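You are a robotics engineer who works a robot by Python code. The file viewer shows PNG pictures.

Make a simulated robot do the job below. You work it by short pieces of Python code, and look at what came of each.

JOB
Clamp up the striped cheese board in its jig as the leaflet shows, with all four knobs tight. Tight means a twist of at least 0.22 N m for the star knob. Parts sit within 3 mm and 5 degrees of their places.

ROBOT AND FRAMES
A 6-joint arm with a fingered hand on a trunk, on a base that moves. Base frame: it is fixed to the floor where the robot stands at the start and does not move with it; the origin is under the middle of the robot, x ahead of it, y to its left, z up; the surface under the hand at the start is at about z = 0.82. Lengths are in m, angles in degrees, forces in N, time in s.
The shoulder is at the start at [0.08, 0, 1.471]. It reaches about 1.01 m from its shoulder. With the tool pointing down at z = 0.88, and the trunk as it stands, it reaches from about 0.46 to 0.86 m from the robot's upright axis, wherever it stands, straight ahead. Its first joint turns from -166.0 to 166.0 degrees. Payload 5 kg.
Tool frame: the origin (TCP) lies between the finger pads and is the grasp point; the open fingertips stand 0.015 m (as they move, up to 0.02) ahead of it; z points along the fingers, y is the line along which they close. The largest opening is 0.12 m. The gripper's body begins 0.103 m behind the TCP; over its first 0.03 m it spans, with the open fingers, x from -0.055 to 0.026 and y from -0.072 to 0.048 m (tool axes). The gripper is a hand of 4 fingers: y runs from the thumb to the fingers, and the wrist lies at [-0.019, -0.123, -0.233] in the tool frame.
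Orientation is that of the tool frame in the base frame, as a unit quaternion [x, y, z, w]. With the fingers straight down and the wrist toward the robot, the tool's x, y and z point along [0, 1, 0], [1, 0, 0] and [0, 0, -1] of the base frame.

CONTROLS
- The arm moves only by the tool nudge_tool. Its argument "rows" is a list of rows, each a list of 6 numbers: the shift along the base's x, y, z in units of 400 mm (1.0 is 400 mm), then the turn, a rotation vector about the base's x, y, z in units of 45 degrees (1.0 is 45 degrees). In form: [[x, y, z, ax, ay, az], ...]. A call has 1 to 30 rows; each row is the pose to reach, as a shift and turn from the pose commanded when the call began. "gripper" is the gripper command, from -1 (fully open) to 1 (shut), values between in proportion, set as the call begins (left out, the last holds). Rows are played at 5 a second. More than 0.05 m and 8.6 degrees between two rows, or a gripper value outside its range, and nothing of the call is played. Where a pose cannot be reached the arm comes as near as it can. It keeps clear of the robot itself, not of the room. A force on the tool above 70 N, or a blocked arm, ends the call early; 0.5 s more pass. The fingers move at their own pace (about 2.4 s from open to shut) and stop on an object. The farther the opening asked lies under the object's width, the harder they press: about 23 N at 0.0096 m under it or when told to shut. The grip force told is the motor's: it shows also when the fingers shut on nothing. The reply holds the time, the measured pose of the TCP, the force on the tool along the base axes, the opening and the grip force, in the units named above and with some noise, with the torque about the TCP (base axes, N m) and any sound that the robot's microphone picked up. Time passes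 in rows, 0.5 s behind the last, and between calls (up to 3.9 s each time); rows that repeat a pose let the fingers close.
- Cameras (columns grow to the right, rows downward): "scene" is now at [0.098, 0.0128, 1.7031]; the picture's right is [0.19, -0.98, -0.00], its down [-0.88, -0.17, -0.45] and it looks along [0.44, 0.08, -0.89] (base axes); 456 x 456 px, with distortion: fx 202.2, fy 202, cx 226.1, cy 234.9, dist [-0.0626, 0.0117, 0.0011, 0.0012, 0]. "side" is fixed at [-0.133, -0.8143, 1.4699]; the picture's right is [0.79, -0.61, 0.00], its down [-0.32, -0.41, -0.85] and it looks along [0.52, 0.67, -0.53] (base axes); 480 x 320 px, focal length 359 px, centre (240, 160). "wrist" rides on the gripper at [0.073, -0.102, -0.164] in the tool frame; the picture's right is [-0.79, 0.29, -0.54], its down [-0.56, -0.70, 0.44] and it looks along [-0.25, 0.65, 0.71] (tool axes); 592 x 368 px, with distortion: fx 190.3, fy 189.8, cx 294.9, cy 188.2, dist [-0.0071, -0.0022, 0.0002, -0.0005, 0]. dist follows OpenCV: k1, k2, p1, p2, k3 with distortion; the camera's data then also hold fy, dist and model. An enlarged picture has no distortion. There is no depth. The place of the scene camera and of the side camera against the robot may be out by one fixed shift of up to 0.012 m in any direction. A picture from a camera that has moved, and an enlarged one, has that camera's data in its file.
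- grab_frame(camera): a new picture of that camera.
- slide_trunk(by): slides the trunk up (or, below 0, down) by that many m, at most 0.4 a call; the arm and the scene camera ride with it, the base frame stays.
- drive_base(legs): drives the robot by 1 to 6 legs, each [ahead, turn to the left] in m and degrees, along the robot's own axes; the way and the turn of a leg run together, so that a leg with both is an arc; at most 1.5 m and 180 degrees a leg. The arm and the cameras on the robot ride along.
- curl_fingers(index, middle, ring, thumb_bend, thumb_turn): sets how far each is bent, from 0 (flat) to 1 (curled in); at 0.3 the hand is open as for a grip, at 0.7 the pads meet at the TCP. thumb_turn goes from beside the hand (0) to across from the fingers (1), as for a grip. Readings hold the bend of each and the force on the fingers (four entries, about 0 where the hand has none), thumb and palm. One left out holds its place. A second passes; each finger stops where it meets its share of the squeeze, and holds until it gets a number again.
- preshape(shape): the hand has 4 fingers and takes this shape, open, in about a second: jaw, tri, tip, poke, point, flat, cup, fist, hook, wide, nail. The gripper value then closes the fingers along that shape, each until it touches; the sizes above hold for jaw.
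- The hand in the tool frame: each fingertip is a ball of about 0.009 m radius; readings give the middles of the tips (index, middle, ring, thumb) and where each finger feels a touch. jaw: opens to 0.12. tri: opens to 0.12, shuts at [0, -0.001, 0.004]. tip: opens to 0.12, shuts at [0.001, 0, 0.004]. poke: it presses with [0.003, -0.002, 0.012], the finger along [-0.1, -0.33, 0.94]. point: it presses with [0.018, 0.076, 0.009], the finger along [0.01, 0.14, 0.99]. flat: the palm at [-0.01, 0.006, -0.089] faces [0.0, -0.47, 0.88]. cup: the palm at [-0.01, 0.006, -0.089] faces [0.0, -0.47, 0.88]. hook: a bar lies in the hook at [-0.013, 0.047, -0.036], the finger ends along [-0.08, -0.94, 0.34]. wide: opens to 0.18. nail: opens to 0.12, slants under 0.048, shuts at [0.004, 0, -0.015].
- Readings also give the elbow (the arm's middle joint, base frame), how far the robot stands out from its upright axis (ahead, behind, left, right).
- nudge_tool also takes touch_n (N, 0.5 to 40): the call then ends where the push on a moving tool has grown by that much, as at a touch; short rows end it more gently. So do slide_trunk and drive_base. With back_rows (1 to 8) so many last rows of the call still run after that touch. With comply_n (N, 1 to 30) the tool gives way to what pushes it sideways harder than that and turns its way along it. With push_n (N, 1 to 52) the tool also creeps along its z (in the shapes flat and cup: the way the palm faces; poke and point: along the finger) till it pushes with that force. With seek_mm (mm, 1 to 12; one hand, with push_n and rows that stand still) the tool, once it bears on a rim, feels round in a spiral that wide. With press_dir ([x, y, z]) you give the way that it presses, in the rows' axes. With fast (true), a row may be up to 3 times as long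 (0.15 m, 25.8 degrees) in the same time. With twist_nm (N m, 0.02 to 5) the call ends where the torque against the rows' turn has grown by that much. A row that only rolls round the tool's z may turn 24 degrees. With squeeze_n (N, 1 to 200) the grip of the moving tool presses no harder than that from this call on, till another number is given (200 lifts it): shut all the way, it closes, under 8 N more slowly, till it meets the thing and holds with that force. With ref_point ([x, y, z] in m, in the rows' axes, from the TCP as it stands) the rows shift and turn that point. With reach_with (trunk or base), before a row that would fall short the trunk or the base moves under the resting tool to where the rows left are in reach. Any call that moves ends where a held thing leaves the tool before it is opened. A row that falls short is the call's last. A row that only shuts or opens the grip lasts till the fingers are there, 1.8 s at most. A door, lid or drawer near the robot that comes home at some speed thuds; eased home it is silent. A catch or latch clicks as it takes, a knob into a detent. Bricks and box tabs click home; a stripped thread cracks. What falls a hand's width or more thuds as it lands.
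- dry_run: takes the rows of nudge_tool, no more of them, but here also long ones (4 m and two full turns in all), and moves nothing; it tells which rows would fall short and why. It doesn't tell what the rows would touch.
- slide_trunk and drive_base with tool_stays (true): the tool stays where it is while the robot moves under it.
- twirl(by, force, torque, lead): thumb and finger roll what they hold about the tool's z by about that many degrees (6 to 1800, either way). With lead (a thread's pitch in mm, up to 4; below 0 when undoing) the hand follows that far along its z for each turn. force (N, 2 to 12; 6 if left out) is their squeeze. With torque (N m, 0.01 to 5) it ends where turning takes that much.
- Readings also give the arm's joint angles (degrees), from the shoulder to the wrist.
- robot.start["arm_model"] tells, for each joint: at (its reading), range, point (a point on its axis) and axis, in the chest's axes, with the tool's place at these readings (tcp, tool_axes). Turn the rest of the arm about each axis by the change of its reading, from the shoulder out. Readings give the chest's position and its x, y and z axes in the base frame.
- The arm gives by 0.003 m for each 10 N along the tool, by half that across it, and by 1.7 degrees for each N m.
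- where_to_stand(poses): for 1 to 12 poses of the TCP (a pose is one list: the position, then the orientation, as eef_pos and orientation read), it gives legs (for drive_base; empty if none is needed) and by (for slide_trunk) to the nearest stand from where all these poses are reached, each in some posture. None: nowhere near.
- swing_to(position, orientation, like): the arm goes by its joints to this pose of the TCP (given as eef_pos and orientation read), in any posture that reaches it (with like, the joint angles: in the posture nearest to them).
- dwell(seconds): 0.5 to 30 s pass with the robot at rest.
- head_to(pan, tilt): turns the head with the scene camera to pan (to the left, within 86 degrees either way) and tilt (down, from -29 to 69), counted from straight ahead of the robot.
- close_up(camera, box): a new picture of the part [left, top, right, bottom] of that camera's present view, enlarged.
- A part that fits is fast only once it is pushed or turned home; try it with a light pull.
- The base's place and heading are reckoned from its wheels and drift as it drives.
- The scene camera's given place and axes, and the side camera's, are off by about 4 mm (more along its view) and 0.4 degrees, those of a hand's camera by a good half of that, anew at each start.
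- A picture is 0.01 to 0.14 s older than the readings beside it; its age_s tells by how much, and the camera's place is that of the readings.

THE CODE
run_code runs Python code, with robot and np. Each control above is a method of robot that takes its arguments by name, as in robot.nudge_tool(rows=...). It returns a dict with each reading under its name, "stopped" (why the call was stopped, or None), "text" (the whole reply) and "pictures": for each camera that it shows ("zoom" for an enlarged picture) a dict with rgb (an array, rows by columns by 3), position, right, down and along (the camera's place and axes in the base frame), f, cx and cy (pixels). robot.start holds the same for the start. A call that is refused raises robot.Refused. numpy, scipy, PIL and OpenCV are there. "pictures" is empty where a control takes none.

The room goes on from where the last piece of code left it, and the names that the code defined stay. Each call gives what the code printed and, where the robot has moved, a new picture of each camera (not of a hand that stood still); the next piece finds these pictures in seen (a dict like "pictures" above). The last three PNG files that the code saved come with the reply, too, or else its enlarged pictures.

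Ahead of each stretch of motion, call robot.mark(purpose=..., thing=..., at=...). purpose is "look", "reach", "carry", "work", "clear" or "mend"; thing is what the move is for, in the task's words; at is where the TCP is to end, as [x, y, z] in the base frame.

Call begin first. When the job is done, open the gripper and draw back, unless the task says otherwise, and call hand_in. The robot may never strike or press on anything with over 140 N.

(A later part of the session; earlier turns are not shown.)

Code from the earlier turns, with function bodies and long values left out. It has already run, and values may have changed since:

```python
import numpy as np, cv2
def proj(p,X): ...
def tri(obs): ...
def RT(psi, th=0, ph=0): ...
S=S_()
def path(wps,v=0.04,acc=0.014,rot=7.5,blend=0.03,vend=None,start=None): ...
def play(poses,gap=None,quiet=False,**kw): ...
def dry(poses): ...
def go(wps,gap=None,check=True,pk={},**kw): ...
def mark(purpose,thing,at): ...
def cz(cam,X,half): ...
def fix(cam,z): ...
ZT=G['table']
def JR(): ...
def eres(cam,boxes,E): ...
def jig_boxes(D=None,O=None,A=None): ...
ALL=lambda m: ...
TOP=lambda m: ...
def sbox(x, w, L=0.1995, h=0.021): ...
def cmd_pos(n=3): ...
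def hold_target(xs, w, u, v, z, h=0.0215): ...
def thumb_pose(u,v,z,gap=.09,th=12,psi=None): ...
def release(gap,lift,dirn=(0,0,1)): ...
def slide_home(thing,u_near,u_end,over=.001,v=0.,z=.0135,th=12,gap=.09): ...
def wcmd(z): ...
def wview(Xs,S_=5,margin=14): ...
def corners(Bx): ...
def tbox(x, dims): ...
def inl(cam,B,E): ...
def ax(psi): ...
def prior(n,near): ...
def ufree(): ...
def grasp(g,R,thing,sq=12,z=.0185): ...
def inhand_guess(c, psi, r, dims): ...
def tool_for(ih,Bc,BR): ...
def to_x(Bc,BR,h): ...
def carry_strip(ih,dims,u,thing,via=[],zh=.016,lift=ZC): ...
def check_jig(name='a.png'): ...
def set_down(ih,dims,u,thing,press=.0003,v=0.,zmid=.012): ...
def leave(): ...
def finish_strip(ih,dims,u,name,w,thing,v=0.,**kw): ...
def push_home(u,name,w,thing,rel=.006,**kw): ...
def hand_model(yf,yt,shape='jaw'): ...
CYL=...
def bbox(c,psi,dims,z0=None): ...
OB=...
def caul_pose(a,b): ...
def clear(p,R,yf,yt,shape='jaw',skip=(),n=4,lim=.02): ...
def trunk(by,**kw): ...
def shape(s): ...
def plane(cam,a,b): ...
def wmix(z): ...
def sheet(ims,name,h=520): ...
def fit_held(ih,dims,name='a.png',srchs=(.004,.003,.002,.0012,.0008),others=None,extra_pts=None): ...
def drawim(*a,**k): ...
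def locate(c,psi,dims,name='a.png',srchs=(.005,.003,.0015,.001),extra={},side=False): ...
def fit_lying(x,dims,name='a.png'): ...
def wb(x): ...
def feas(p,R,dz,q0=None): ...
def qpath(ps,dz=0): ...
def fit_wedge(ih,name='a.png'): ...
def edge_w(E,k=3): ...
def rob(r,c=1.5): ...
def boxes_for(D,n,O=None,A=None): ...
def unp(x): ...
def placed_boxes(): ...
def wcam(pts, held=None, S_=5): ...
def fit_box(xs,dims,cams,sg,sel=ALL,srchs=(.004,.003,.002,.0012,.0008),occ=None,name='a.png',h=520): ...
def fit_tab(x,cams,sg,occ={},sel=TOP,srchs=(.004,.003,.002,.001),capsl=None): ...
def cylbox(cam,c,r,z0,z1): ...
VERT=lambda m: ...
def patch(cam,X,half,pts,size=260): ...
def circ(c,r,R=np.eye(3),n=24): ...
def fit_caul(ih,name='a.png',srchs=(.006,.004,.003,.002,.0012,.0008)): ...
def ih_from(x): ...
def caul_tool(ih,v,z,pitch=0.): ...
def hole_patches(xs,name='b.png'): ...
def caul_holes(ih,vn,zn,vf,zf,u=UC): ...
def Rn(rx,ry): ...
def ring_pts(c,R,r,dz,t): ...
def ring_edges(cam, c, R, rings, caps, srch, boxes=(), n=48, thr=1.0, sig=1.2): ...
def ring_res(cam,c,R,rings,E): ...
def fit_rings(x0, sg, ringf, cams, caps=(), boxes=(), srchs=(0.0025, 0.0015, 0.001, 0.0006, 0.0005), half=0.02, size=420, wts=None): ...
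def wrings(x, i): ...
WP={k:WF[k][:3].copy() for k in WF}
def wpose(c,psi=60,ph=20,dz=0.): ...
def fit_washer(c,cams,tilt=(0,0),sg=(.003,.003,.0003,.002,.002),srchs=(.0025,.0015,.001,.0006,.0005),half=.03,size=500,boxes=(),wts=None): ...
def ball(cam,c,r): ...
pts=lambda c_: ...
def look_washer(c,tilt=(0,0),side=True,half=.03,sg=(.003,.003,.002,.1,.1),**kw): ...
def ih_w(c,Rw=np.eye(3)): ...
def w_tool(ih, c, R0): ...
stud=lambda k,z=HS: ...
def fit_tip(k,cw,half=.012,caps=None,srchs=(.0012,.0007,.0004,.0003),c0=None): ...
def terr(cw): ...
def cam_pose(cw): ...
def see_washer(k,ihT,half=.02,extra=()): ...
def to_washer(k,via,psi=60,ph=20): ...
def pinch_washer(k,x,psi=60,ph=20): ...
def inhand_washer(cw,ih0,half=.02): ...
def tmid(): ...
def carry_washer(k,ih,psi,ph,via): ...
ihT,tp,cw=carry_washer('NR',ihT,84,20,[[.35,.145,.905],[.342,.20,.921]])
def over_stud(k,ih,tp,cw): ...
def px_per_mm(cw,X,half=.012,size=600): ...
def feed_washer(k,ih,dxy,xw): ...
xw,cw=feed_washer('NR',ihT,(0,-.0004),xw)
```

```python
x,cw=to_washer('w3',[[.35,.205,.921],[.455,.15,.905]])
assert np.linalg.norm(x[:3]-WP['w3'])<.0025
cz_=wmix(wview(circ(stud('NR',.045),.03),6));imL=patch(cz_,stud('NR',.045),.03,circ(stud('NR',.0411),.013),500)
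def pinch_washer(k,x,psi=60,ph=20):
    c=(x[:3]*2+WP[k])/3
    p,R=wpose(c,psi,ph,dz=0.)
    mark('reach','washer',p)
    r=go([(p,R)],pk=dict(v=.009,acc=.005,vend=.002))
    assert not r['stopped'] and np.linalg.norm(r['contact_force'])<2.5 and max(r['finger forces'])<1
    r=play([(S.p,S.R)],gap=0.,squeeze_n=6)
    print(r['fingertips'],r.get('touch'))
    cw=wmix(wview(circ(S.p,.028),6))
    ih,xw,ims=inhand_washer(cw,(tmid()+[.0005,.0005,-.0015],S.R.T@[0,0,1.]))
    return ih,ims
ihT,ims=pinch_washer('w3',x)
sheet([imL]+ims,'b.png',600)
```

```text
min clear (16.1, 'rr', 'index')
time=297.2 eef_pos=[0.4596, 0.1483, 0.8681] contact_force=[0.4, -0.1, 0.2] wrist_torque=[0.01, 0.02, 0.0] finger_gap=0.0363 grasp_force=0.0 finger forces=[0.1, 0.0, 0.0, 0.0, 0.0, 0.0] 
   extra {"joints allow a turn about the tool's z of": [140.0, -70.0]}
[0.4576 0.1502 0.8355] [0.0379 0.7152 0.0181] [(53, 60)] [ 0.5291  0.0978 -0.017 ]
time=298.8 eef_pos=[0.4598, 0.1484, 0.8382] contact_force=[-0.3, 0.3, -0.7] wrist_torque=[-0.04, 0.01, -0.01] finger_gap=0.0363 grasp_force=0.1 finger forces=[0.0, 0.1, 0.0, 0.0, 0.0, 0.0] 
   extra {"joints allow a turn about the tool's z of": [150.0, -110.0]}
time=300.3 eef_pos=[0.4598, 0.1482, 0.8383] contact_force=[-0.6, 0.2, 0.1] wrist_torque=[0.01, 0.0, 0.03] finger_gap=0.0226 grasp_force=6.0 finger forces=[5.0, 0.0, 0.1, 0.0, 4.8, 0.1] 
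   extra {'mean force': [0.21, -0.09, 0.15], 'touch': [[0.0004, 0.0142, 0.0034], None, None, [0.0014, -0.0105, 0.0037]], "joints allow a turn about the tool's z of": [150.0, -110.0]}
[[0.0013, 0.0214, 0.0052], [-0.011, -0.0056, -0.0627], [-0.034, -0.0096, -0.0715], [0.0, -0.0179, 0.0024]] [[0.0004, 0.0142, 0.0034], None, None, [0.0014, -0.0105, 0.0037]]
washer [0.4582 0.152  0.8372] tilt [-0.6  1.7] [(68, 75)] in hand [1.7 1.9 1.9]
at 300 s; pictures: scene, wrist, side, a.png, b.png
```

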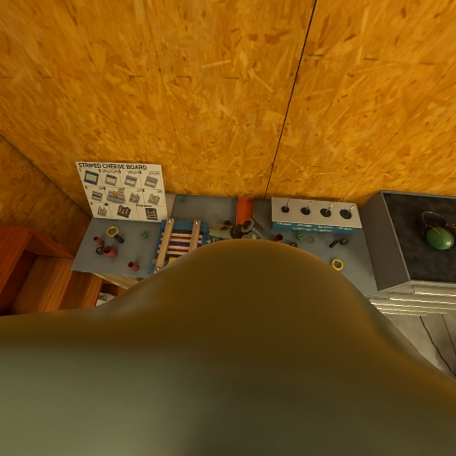

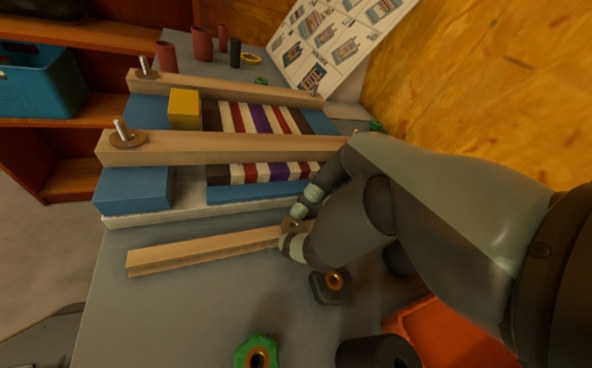

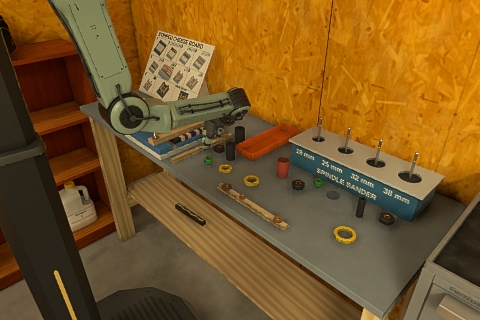

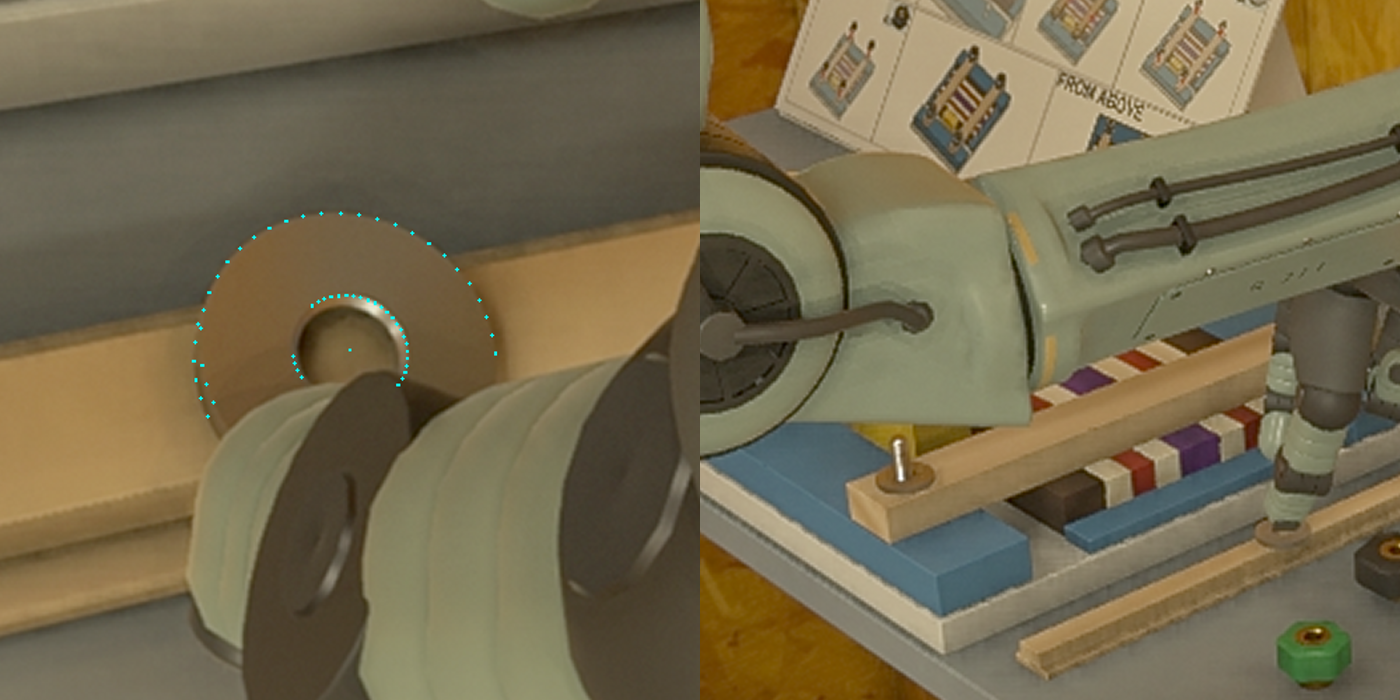

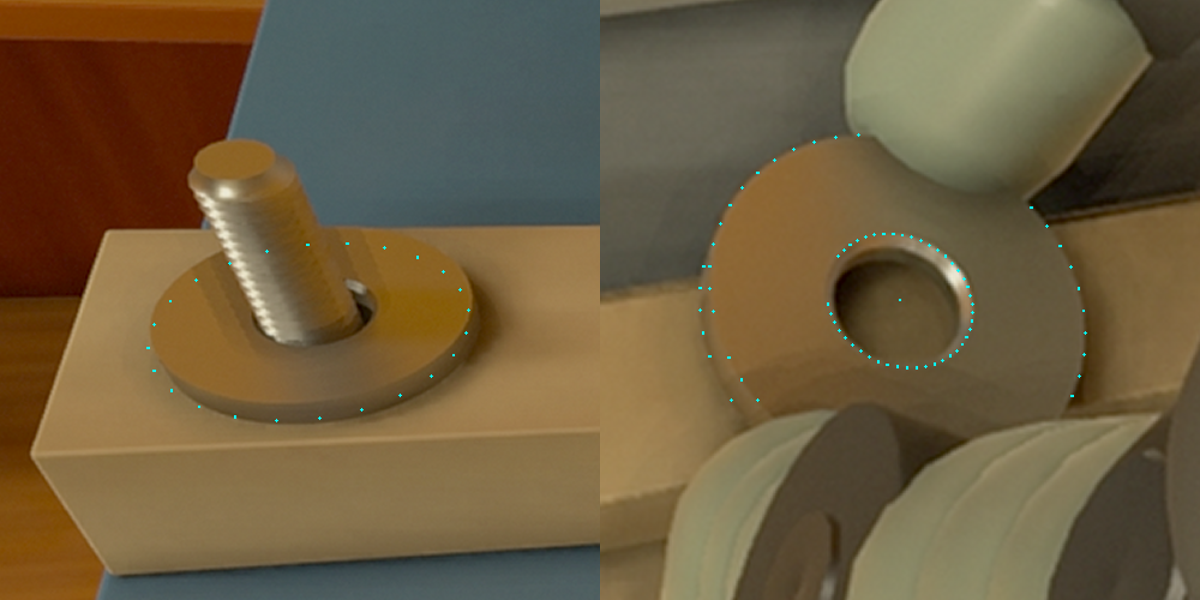

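```python
sc_=fix('scene',seen['scene']);sd_=fix('side',seen['side'])
TR=tri([(sc_,163,165),(sd_,214,46)]);TL=tri([(sc_,76,162),(sd_,158,30)]);BL=tri([(sc_,93,217),(sd_,137,89)]);print(TR,TL,BL)
BR=np.array([.569,.422,ZT]);e1=(TL[0]-TR[0])/np.linalg.norm(TL[0]-TR[0]);e1=JR()[:,1];e2=TR[0]-BR;e2-=e1*(e1@e2);Lh=np.linalg.norm(e2);e2/=Lh;n_=np.cross(e1,e2);Wd=(TL[0]-TR[0])@e1
print(Lh,Wd,e2,n_)
OB['leaflet']=(BR+e1*Wd/2+e2*Lh/2+n_*.003,np.stack([e1,e2,n_],1),[Wd/2+.002,Lh/2,.003])
for psi,ph in((60,20),(70,20),(80,20)):
    print(psi,clear(stud('FL',.057),RT(psi,2.6,ph),.027,-.029,'tip',n=5,lim=.04,skip=('sFL',)))
ihT,tp,cw=carry_washer('FL',ihT,60,20,[[.465,.165,.915],[.552,.355,.921]])
```

```text
(array([0.6977, 0.4152, 1.0924]), array([0.0033, 0.0033])) (array([0.659 , 0.8335, 1.0904]), array([0.0008, 0.0008])) (array([0.5139, 0.8369, 0.8293]), array([0.004, 0.004]))
0.2994817821779745 0.42006309071524667 [0.423  0.0428 0.9051] [ 0.9005  0.0911 -0.4251]
60 [(6.5, 'caulL', 'thumb'), (21.5, 'leaflet', 'ring'), (22.0, 'ff', 'thumb')]
70 [(7.9, 'caulL', 'thumb'), (14.4, 'leaflet', 'ring'), (22.0, 'ff', 'thumb')]
80 [(9.0, 'caulL', 'thumb'), (12.6, 'leaflet', 'ring'), (22.0, 'ff', 'thumb')]
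min clear (15.1, 'sFL', 'index')
time=303.6 eef_pos=[0.5587, 0.3723, 0.9128] contact_force=[-0.9, 0.1, -0.2] wrist_torque=[0.02, -0.01, 0.01] finger_gap=0.021 grasp_force=6.3 finger forces=[4.4, 0.1, 0.1, 0.0, 4.4, 0.1] 
   extra {'touch': [[0.0012, 0.014, 0.0045], None, None, [0.0011, -0.0112, 0.0038]], "joints allow a turn about the tool's z of": [140.0, -40.0]}
washer [0.5572 0.3749 0.911 ] tilt [ 1.3 -1.2] [(78, 83)] in hand [1.5 1.4 2.2]
tip FL [1.  0.1 0. ] [(63, 88)]
err [ 0.2926  1.0569 -0.2863]
at 304 s; pictures: scene, wrist, side, a.png
```

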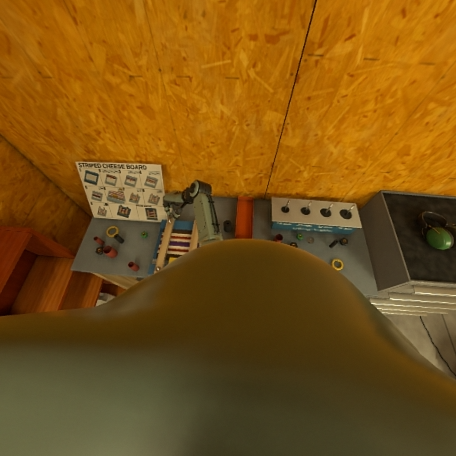

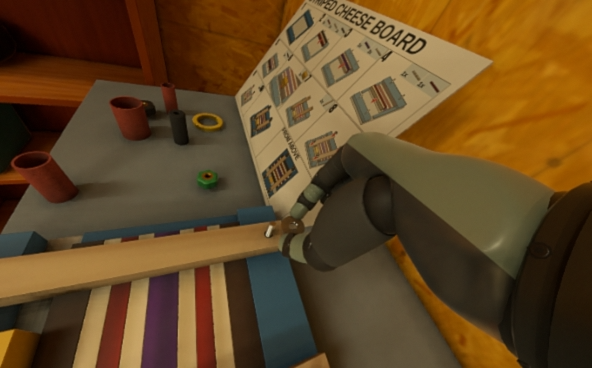

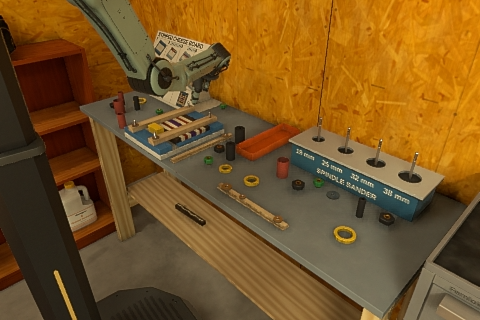

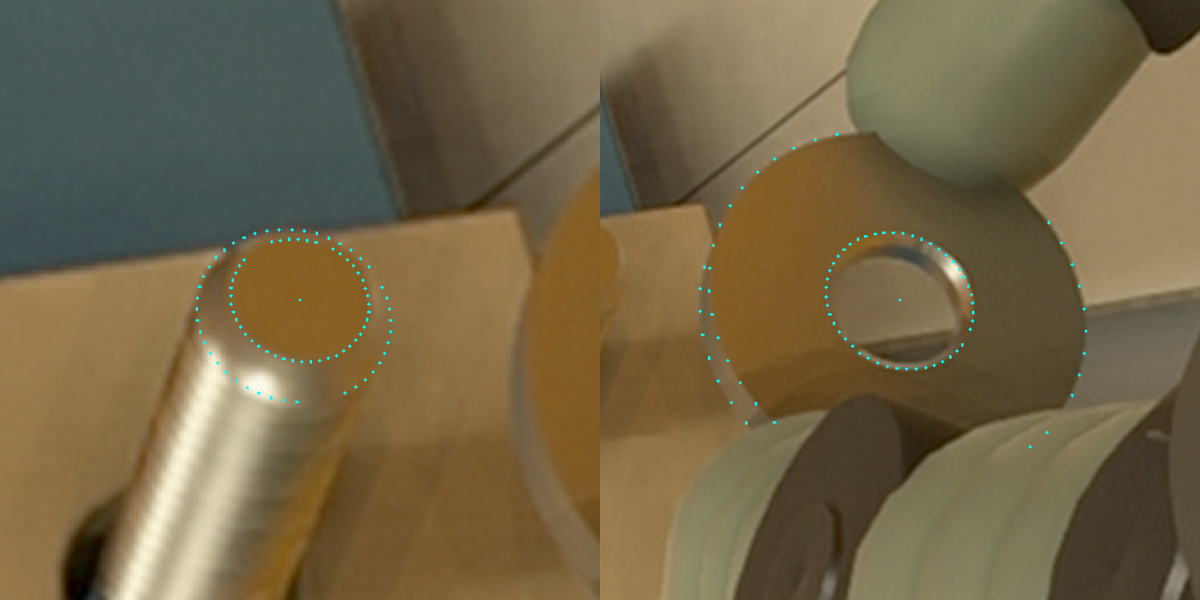

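```python
xw,cw=over_stud('FL',ihT,tp,cw);print(px_per_mm(cw,stud('FL')),terr(cw)*1000)
```

```text
time=304.8 eef_pos=[0.5405, 0.3838, 0.9065] contact_force=[-0.9, 0.3, -0.3] wrist_torque=[-0.01, 0.02, 0.01] finger_gap=0.0217 grasp_force=5.9 finger forces=[5.1, 0.0, 0.0, 0.0, 5.0, 0.0] 
   extra {'touch': [[0.0011, 0.0135, 0.0036], None, None, [0.0008, -0.0117, 0.0036]], "joints allow a turn about the tool's z of": [140.0, -40.0]}
washer-stud [1.  0.4 4.8] tilt [0.3 0.3] [(69, 80)]
[[ 23.5999  -5.221 ]
 [ -1.9462 -22.4579]] [ 0.1516  0.9857 -0.4656]
at 305 s; pictures: scene, wrist, side, a.png
```

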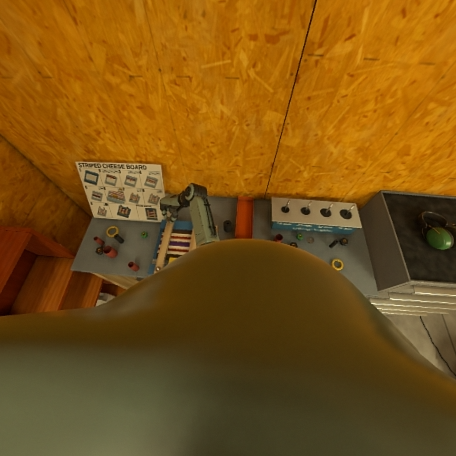

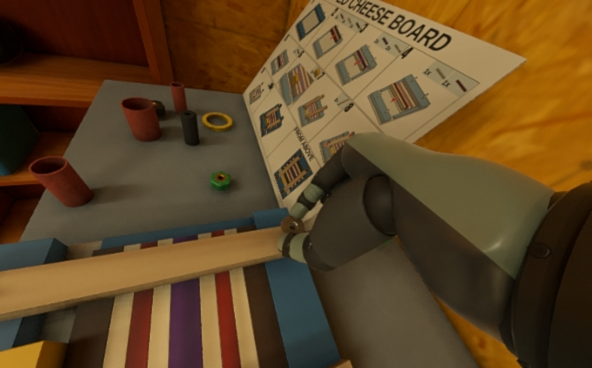

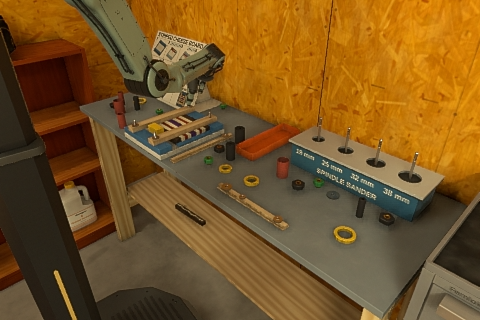

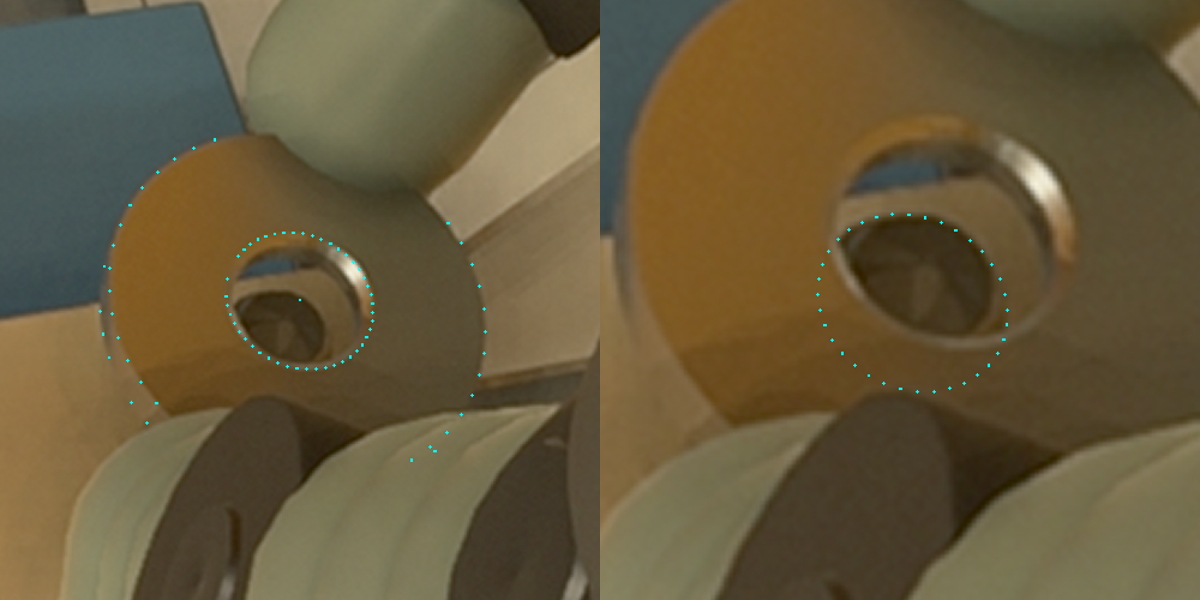

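```python
xw,cw=feed_washer('FL',ihT,(0,0),xw)
print(WP['w4'],CYL['drum2'])
for psi in(56,58,60,62):
    for ph in(8,12,15,18):
        p,R=wpose(WP['w4'],psi,ph)
        print(psi,ph,clear(p,R,.0268,-.029,'tip',n=4,skip=('rib',)),[x for x in clear(p,R,.0205,-.0195,'tip',n=8) if x[1]=='rib'])
```

```text
time=306.6 eef_pos=[0.5407, 0.3824, 0.8941] contact_force=[0.1, -0.2, 0.5] wrist_torque=[0.01, 0.0, 0.01] finger_gap=0.0217 grasp_force=5.7 finger forces=[4.9, 0.0, 0.0, 0.1, 4.9, 0.1] 
   extra {'touch': [[0.0013, 0.0136, 0.0035], None, None, [0.001, -0.0106, 0.004]], "joints allow a turn about the tool's z of": [130.0, -40.0]}
washer-stud [ 1.2  0.2 -7.8] tilt [-1.6 -0. ] [(58, 68)]
[0.5562 0.1594 0.8355] (array([0.5806, 0.1032]), 0.019, 0.059)
56 8 [(2.0, 'ff', 'index'), (3.4, 'bench', 'thumb'), (3.9, 'jigbase', 'index'), (4.5, 'drum2', 'ring')] [(-0.3, 'rib', 'thumb')]
56 12 [(2.1, 'drum2', 'ring'), (3.1, 'ff', 'index'), (3.4, 'bench', 'thumb'), (4.2, 'jigbase', 'index')] [(-0.3, 'rib', 'thumb')]
56 15 [(0.5, 'drum2', 'ring'), (3.4, 'bench', 'thumb'), (3.9, 'ff', 'index'), (4.4, 'jigbase', 'index')] [(-0.3, 'rib', 'thumb')]
56 18 [(-1.1, 'drum2', 'ring'), (3.3, 'bench', 'thumb'), (4.6, 'jigbase', 'index'), (4.7, 'ff', 'index')] [(-0.3, 'rib', 'thumb')]
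58 8 [(1.3, 'ff', 'index'), (3.3, 'jigbase', 'index'), (3.4, 'bench', 'thumb'), (5.6, 'drum2', 'ring')] [(0.1, 'rib', 'thumb')]
58 12 [(2.4, 'ff', 'index'), (3.4, 'drum2', 'ring'), (3.4, 'bench', 'thumb'), (3.6, 'jigbase', 'index')] [(0.1, 'rib', 'thumb')]
58 15 [(1.8, 'drum2', 'ring'), (3.1, 'ff', 'index'), (3.4, 'bench', 'thumb'), (3.8, 'jigbase', 'index')] [(0.1, 'rib', 'thumb')]
58 18 [(0.5, 'drum2', 'ring'), (3.3, 'bench', 'thumb'), (3.9, 'ff', 'index'), (4.0, 'jigbase', 'index')] [(0.1, 'rib', 'thumb')]
60 8 [(0.7, 'ff', 'index'), (2.8, 'jigbase', 'index'), (3.4, 'bench', 'thumb'), (6.9, 'drum2', 'ring')] [(0.5, 'rib', 'thumb')]
60 12 [(1.7, 'ff', 'index'), (3.0, 'jigbase', 'index'), (3.4, 'bench', 'thumb'), (4.7, 'drum2', 'ring')] [(0.5, 'rib', 'thumb')]
60 15 [(2.4, 'ff', 'index'), (3.2, 'jigbase', 'index'), (3.2, 'drum2', 'ring'), (3.4, 'bench', 'thumb')] [(0.5, 'rib', 'thumb')]
60 18 [(2.2, 'drum2', 'ring'), (3.1, 'ff', 'index'), (3.3, 'bench', 'thumb'), (3.4, 'jigbase', 'index')] [(0.5, 'rib', 'thumb')]
62 8 [(0.0, 'ff', 'index'), (2.2, 'jigbase', 'index'), (3.4, 'bench', 'thumb'), (8.0, 'drum2', 'ring')] [(0.8, 'rib', 'thumb')]
62 12 [(1.0, 'ff', 'index'), (2.5, 'jigbase', 'index'), (3.4, 'bench', 'thumb'), (6.0, 'drum2', 'ring')] [(0.8, 'rib', 'thumb')]
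62 15 [(1.7, 'ff', 'index'), (2.6, 'jigbase', 'index'), (3.4, 'bench', 'thumb'), (4.7, 'drum2', 'ring')] [(0.9, 'rib', 'thumb')]
62 18 [(2.4, 'ff', 'index'), (2.6, 'drum2', 'thumb'), (2.8, 'jigbase', 'index'), (3.3, 'bench', 'thumb')] [(0.9, 'rib', 'thumb')]
at 307 s; pictures: scene, wrist, side, a.png
```

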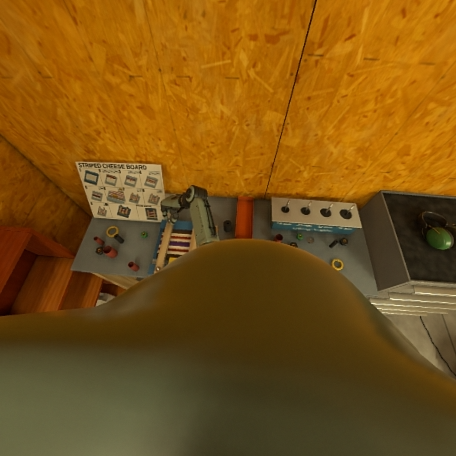

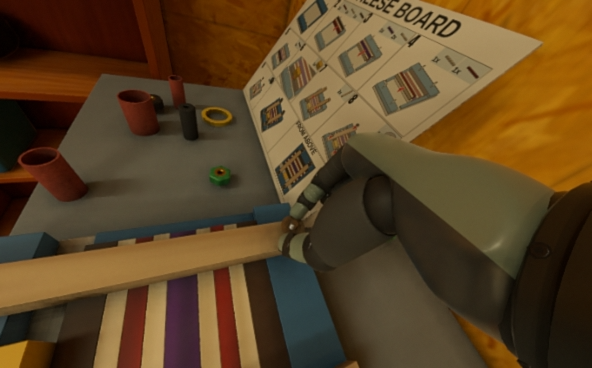

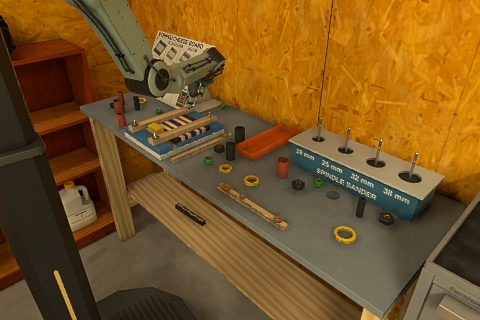

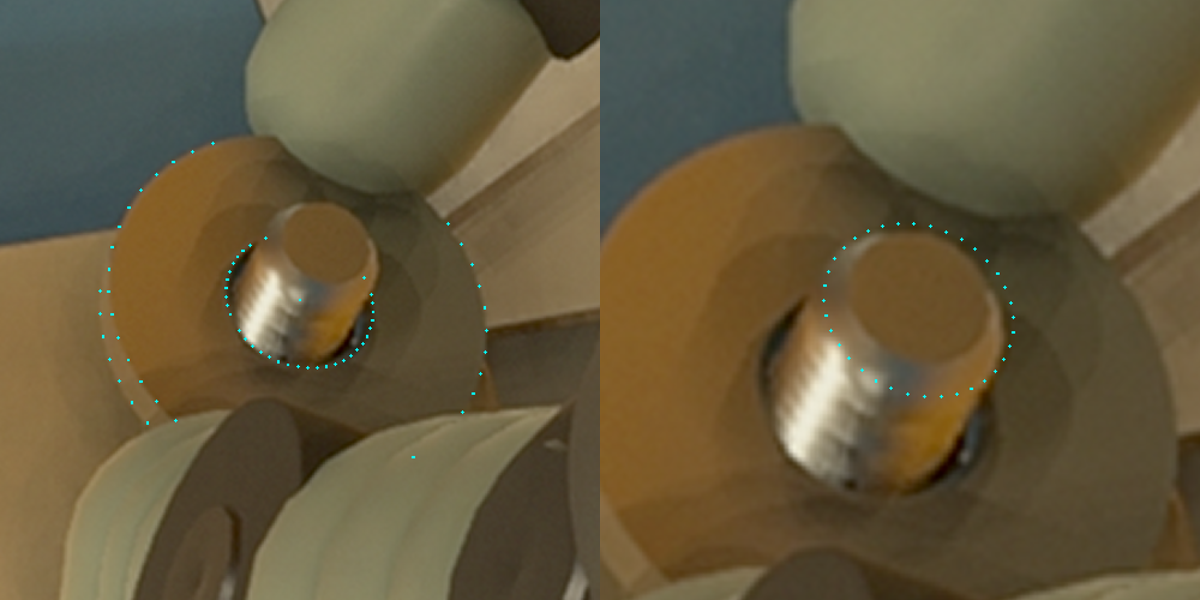

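```python
x,cw=to_washer('w4',[[.545,.33,.924],[.557,.195,.924],[.557,.16,.912]],psi=60,ph=13)
cs=cz('side',S.p,30)
P_,Rr_,N_=hand_model(.0268,-.029,'tip');X_=S.p+P_@S.R.T
cd=CYL['drum2'];dp=np.r_[circ(np.r_[cd[0],ZT+cd[2]],cd[1])]
cw2=wmix(wview(np.r_[circ(S.p,.03),dp],4))
sheet([patch(cs,S.p,.075,np.r_[dp,X_[np.array(N_)=='ring']],700),patch(cw2,np.r_[cd[0],ZT+cd[2]],.06,dp,700)],'b.png',700)
print(S.r['fingertips'])
```

```text
min clear (7.8, 'ff', 'index')
time=311.0 eef_pos=[0.5575, 0.1583, 0.8695] contact_force=[-0.3, -0.3, 0.2] wrist_torque=[0.0, -0.01, -0.01] finger_gap=0.0373 grasp_force=0.0 finger forces=[0.0, 0.0, 0.0, 0.1, 0.2, 0.0] 
   extra {"joints allow a turn about the tool's z of": [190.0, -60.0]}
[0.5551 0.1606 0.8355] [-1.1371  1.223   0.0412] [(54, 64)] [ 0.178  -0.1439  0.3137]
[[-0.0004, 0.028, 0.0053], [-0.0114, -0.0046, -0.0556], [-0.0328, -0.008, -0.0652], [0.0004, -0.0266, 0.0031]]
at 311 s; pictures: scene, wrist, side, a.png, b.png
```

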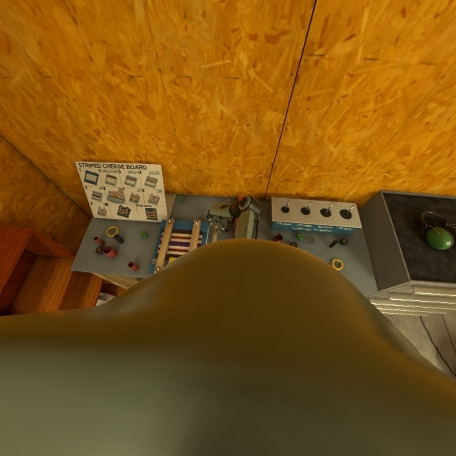

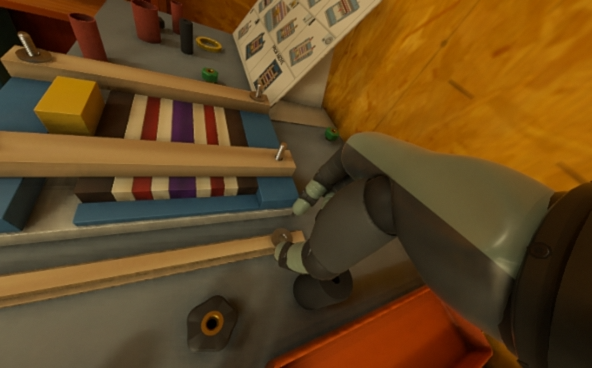

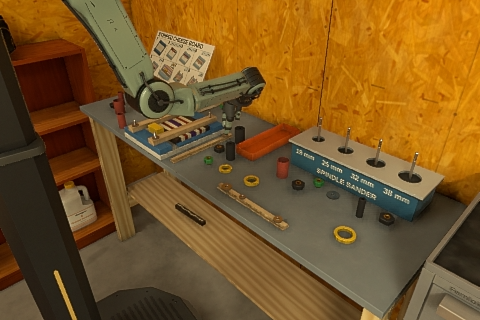

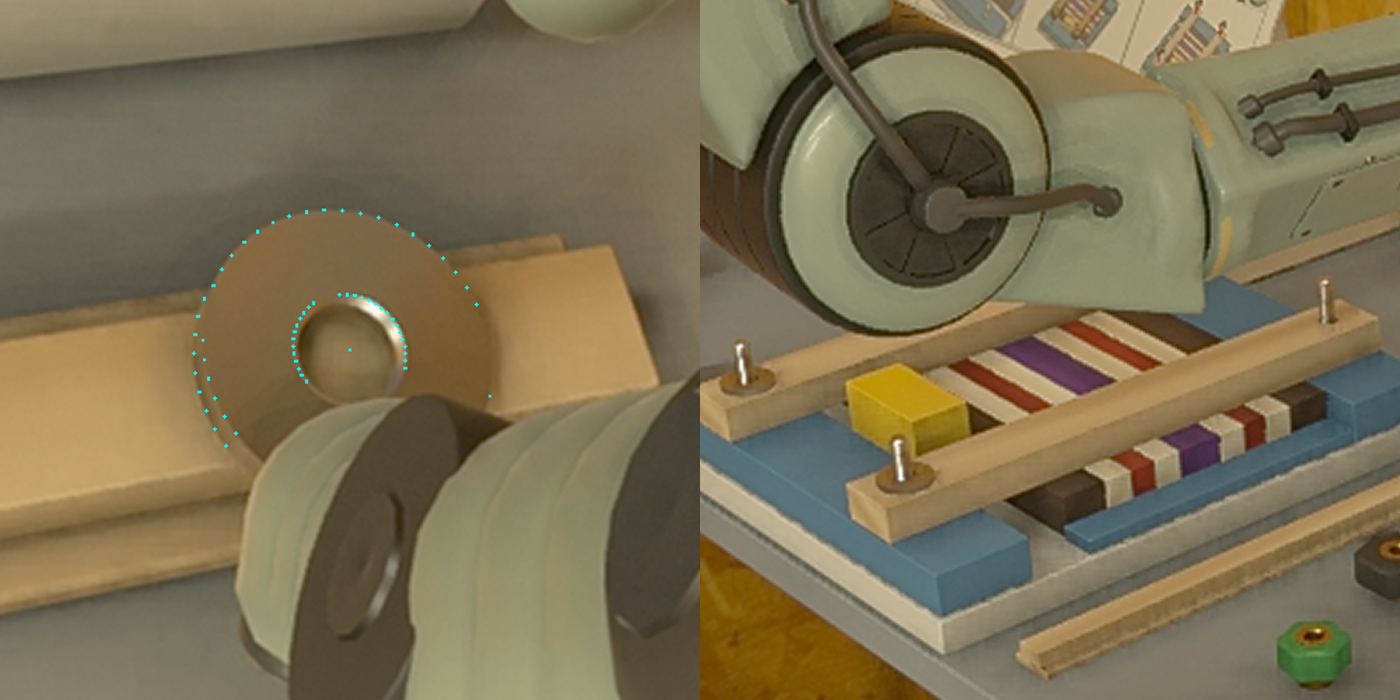

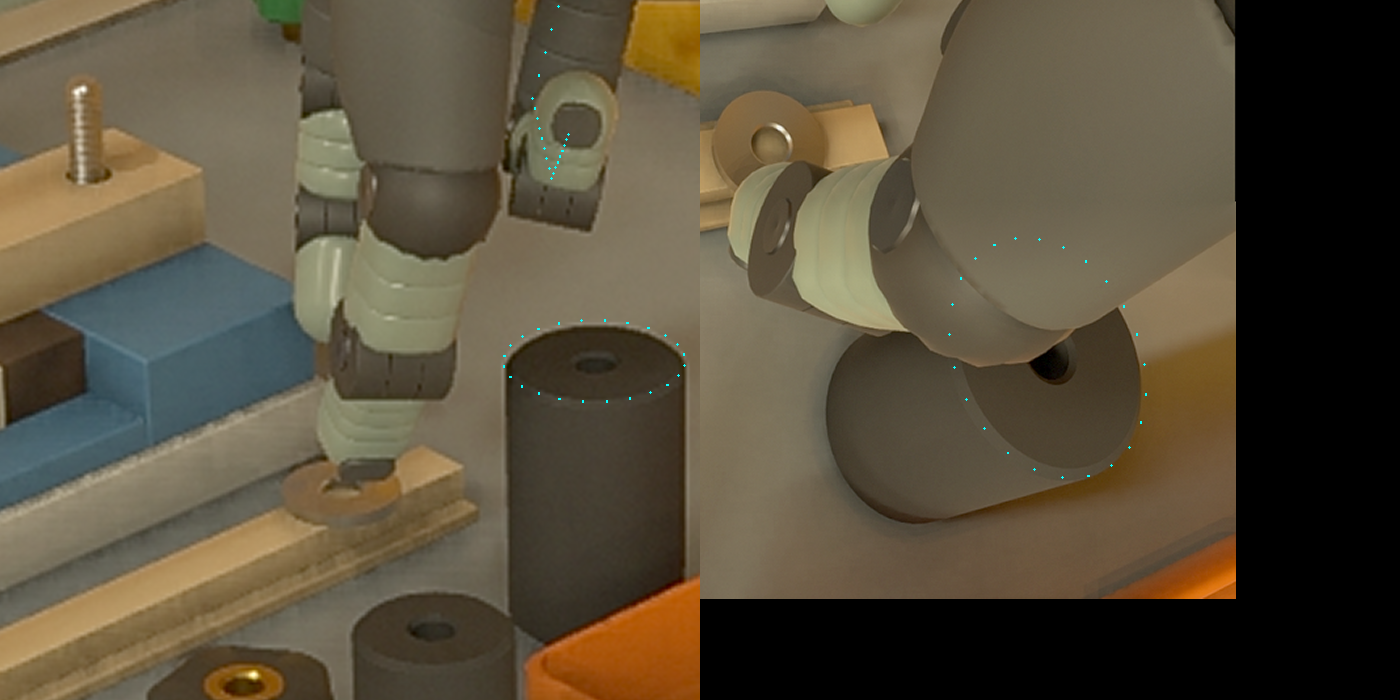

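```python
WP['w4']=np.array([.5553,.1596,.8355])
x_=x.copy();x_[:3]=x[:3]-S.R[:,1]*.0018;x_[2]=.8355
ihT,ims=pinch_washer('w4',x_,60,13)
sheet(ims+[patch(cz('side',S.p,30),S.p,.075,dp,600)],'a.png',600)
```

```text
time=312.5 eef_pos=[0.5555, 0.1571, 0.838] contact_force=[-0.3, -1.0, 0.1] wrist_torque=[0.03, -0.02, 0.0] finger_gap=0.0368 grasp_force=0.0 finger forces=[0.0, 0.0, 0.0, 0.0, 0.1, 0.0] 
   extra {"joints allow a turn about the tool's z of": [180.0, -50.0]}
time=314.0 eef_pos=[0.5554, 0.1573, 0.838] contact_force=[-0.2, -0.2, -0.5] wrist_torque=[0.03, 0.01, 0.0] finger_gap=0.0219 grasp_force=5.7 finger forces=[4.4, 0.0, 0.0, 0.0, 4.4, 0.0] 
   extra {'mean force': [-0.14, 0.12, -0.18], 'touch': [[0.0004, 0.012, 0.0048], None, None, [0.0017, -0.0127, 0.0041]], "joints allow a turn about the tool's z of": [180.0, -50.0]}
[[0.0017, 0.0184, 0.0051], [-0.0104, -0.0051, -0.0617], [-0.0328, -0.0081, -0.0727], [0.0003, -0.0212, 0.0025]] [[0.0004, 0.012, 0.0048], None, None, [0.0017, -0.0127, 0.0041]]
washer [0.5544 0.1587 0.8362] tilt [ 0.5 -0.1] [(72, 77)] in hand [ 0.6 -0.3  2.3]
at 314 s; pictures: scene, wrist, side, a.png
```

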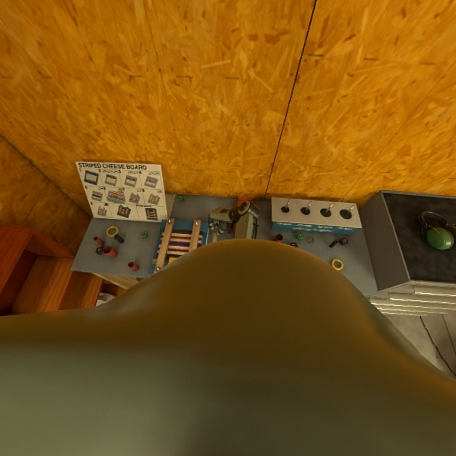

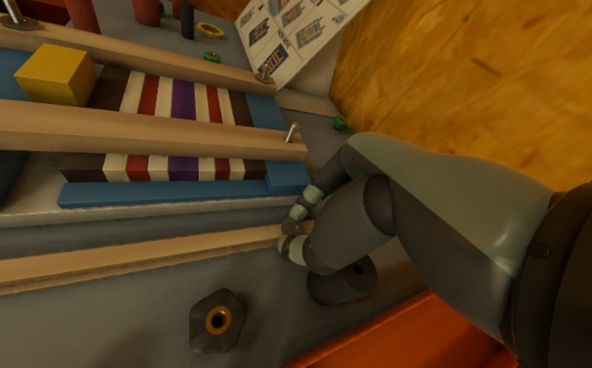

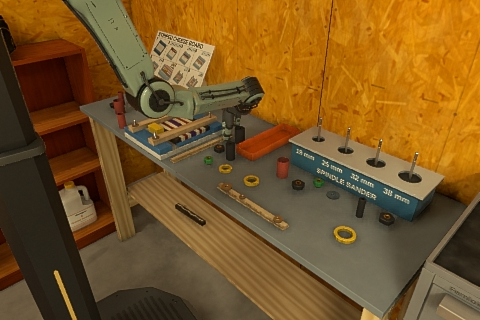

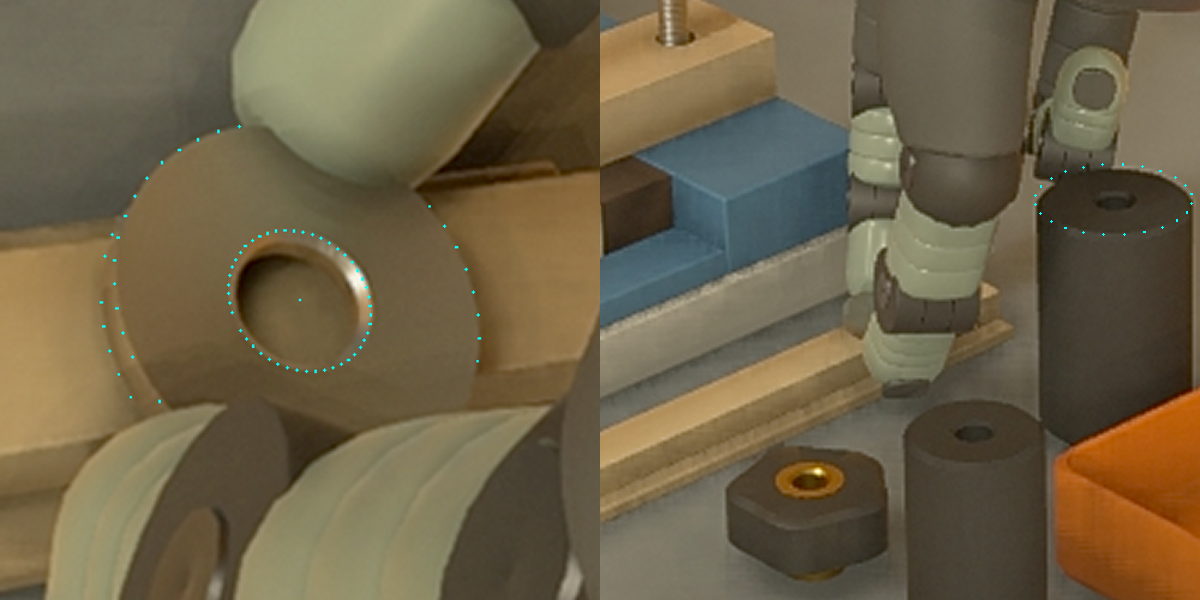

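```python
K2=np.array([.481,.092,.8434])
KV=[wmix(wview(np.r_[circ(K2,.028),circ(K2-[0,0,.022],.028)],6)),cz('side',K2,26)]
sheet([patch(c_,K2-[0,0,.008],.032,K2[None],800) for c_ in KV],'b.png',800)
ihT,tp,cw=carry_washer('FR',ihT,60,13,[[.556,.162,.905],[.568,.215,.921]])
```

```text
min clear (15.8, 'ff', 'index')
time=316.3 eef_pos=[0.5704, 0.2394, 0.913] contact_force=[-0.1, 0.2, 0.2] wrist_torque=[0.0, -0.04, 0.03] finger_gap=0.0217 grasp_force=6.8 finger forces=[4.9, 0.1, 0.0, 0.0, 4.9, 0.1] 
   extra {'touch': [[0.0013, 0.0106, 0.0048], None, None, [0.0023, -0.0135, 0.0038]], "joints allow a turn about the tool's z of": [170.0, -70.0]}
washer [0.5701 0.2396 0.9116] tilt [0.7 0.4] [(80, 81)] in hand [ 0.5 -0.4  2.3]
tip FR [0.4 0.5 0. ] [(57, 81)]
err [-0.6139  0.6841 -0.144 ]
at 316 s; pictures: scene, wrist, side, b.png, a.png
```

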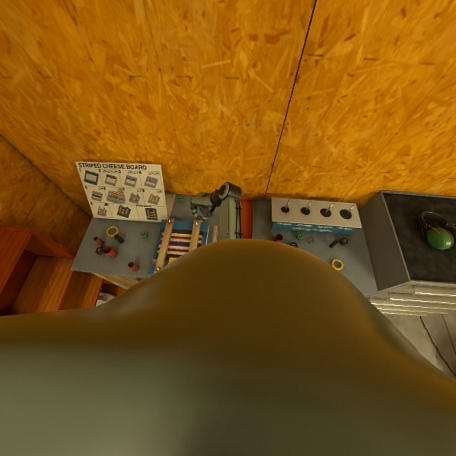

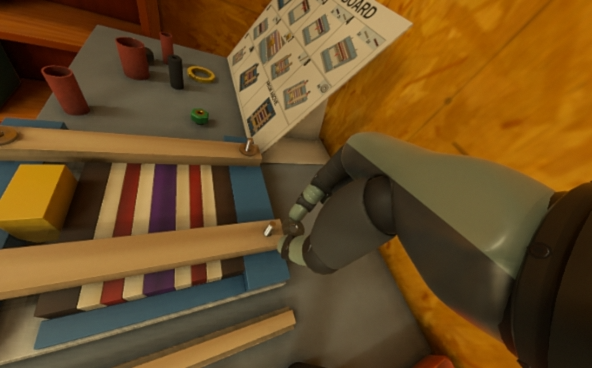

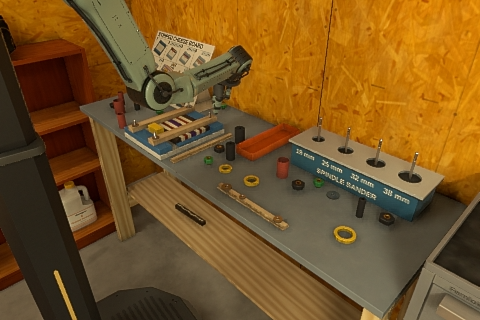

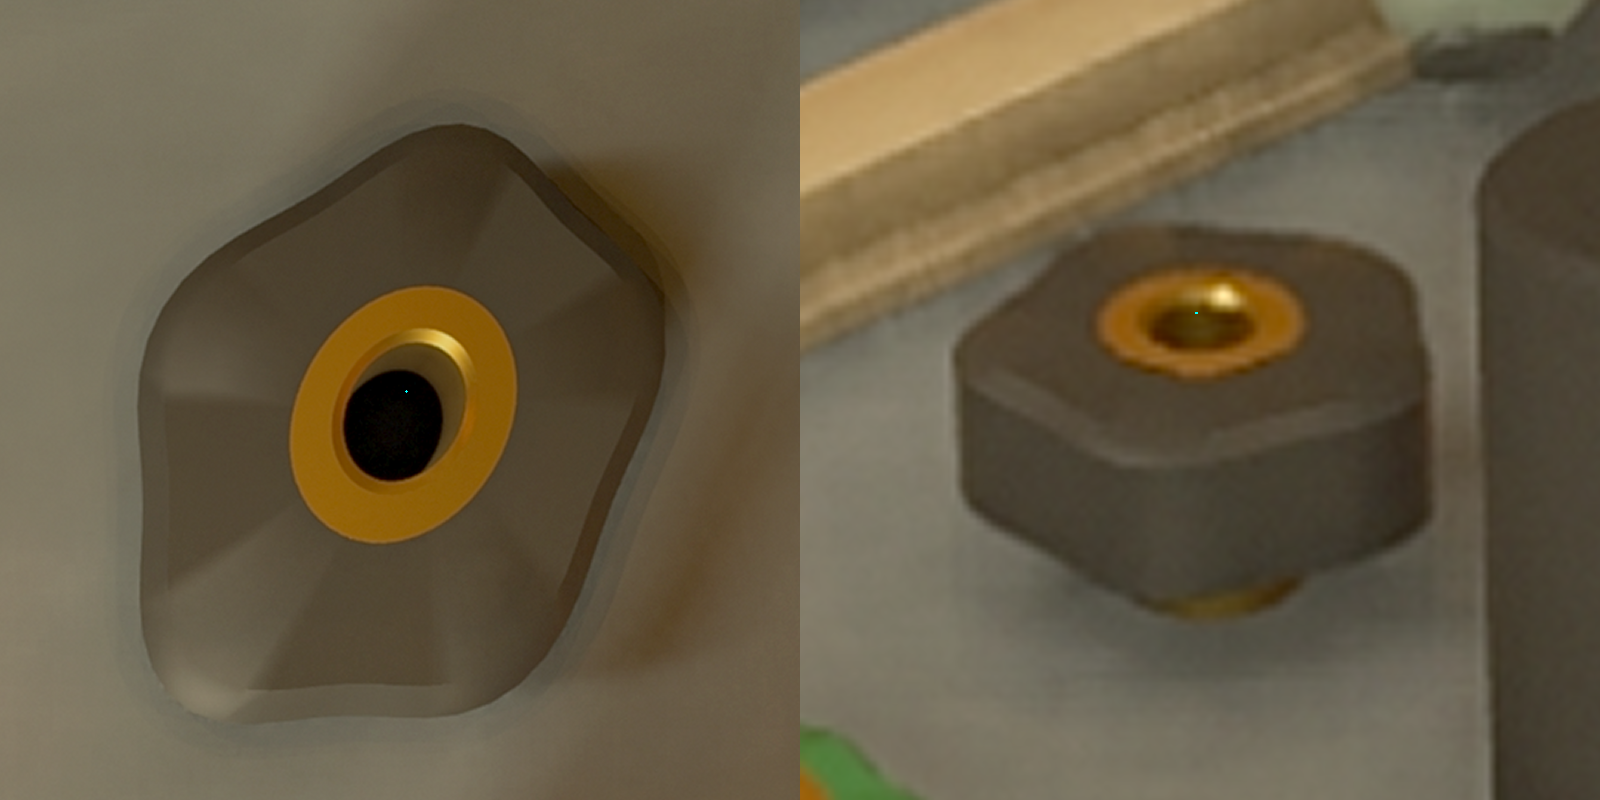

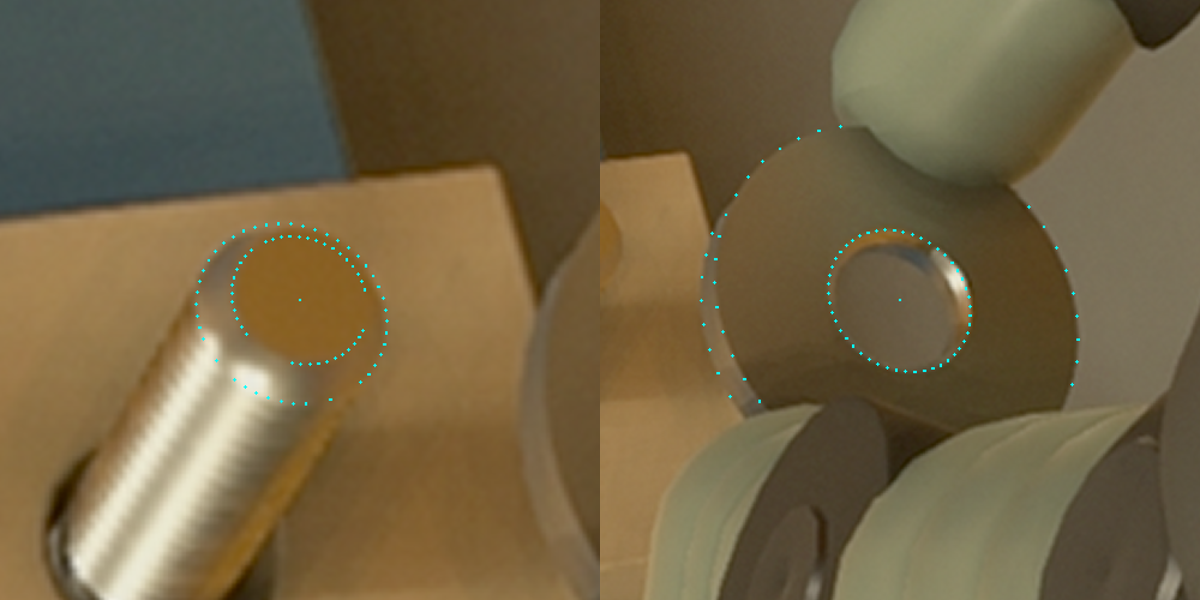

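```python
xw,cw=over_stud('FR',ihT,tp,cw);print(px_per_mm(cw,stud('FR')),terr(cw)*1000)
```

```text
time=317.5 eef_pos=[0.5542, 0.2498, 0.9086] contact_force=[-0.7, 0.1, 0.1] wrist_torque=[0.01, -0.01, 0.04] finger_gap=0.0217 grasp_force=6.5 finger forces=[4.9, 0.0, 0.1, 0.0, 4.9, 0.1] 
   extra {'touch': [[0.0, 0.0114, 0.0039], None, None, [0.0021, -0.0129, 0.0044]], "joints allow a turn about the tool's z of": [180.0, -70.0]}
washer-stud [1.  0.2 5.7] tilt [-0.3  0.7] [(67, 79)]
[[ 22.9303  -4.7358]
 [ -1.1096 -23.3743]] [0.1133 0.4984 0.2987]
at 317 s; pictures: scene, wrist, side, a.png
```

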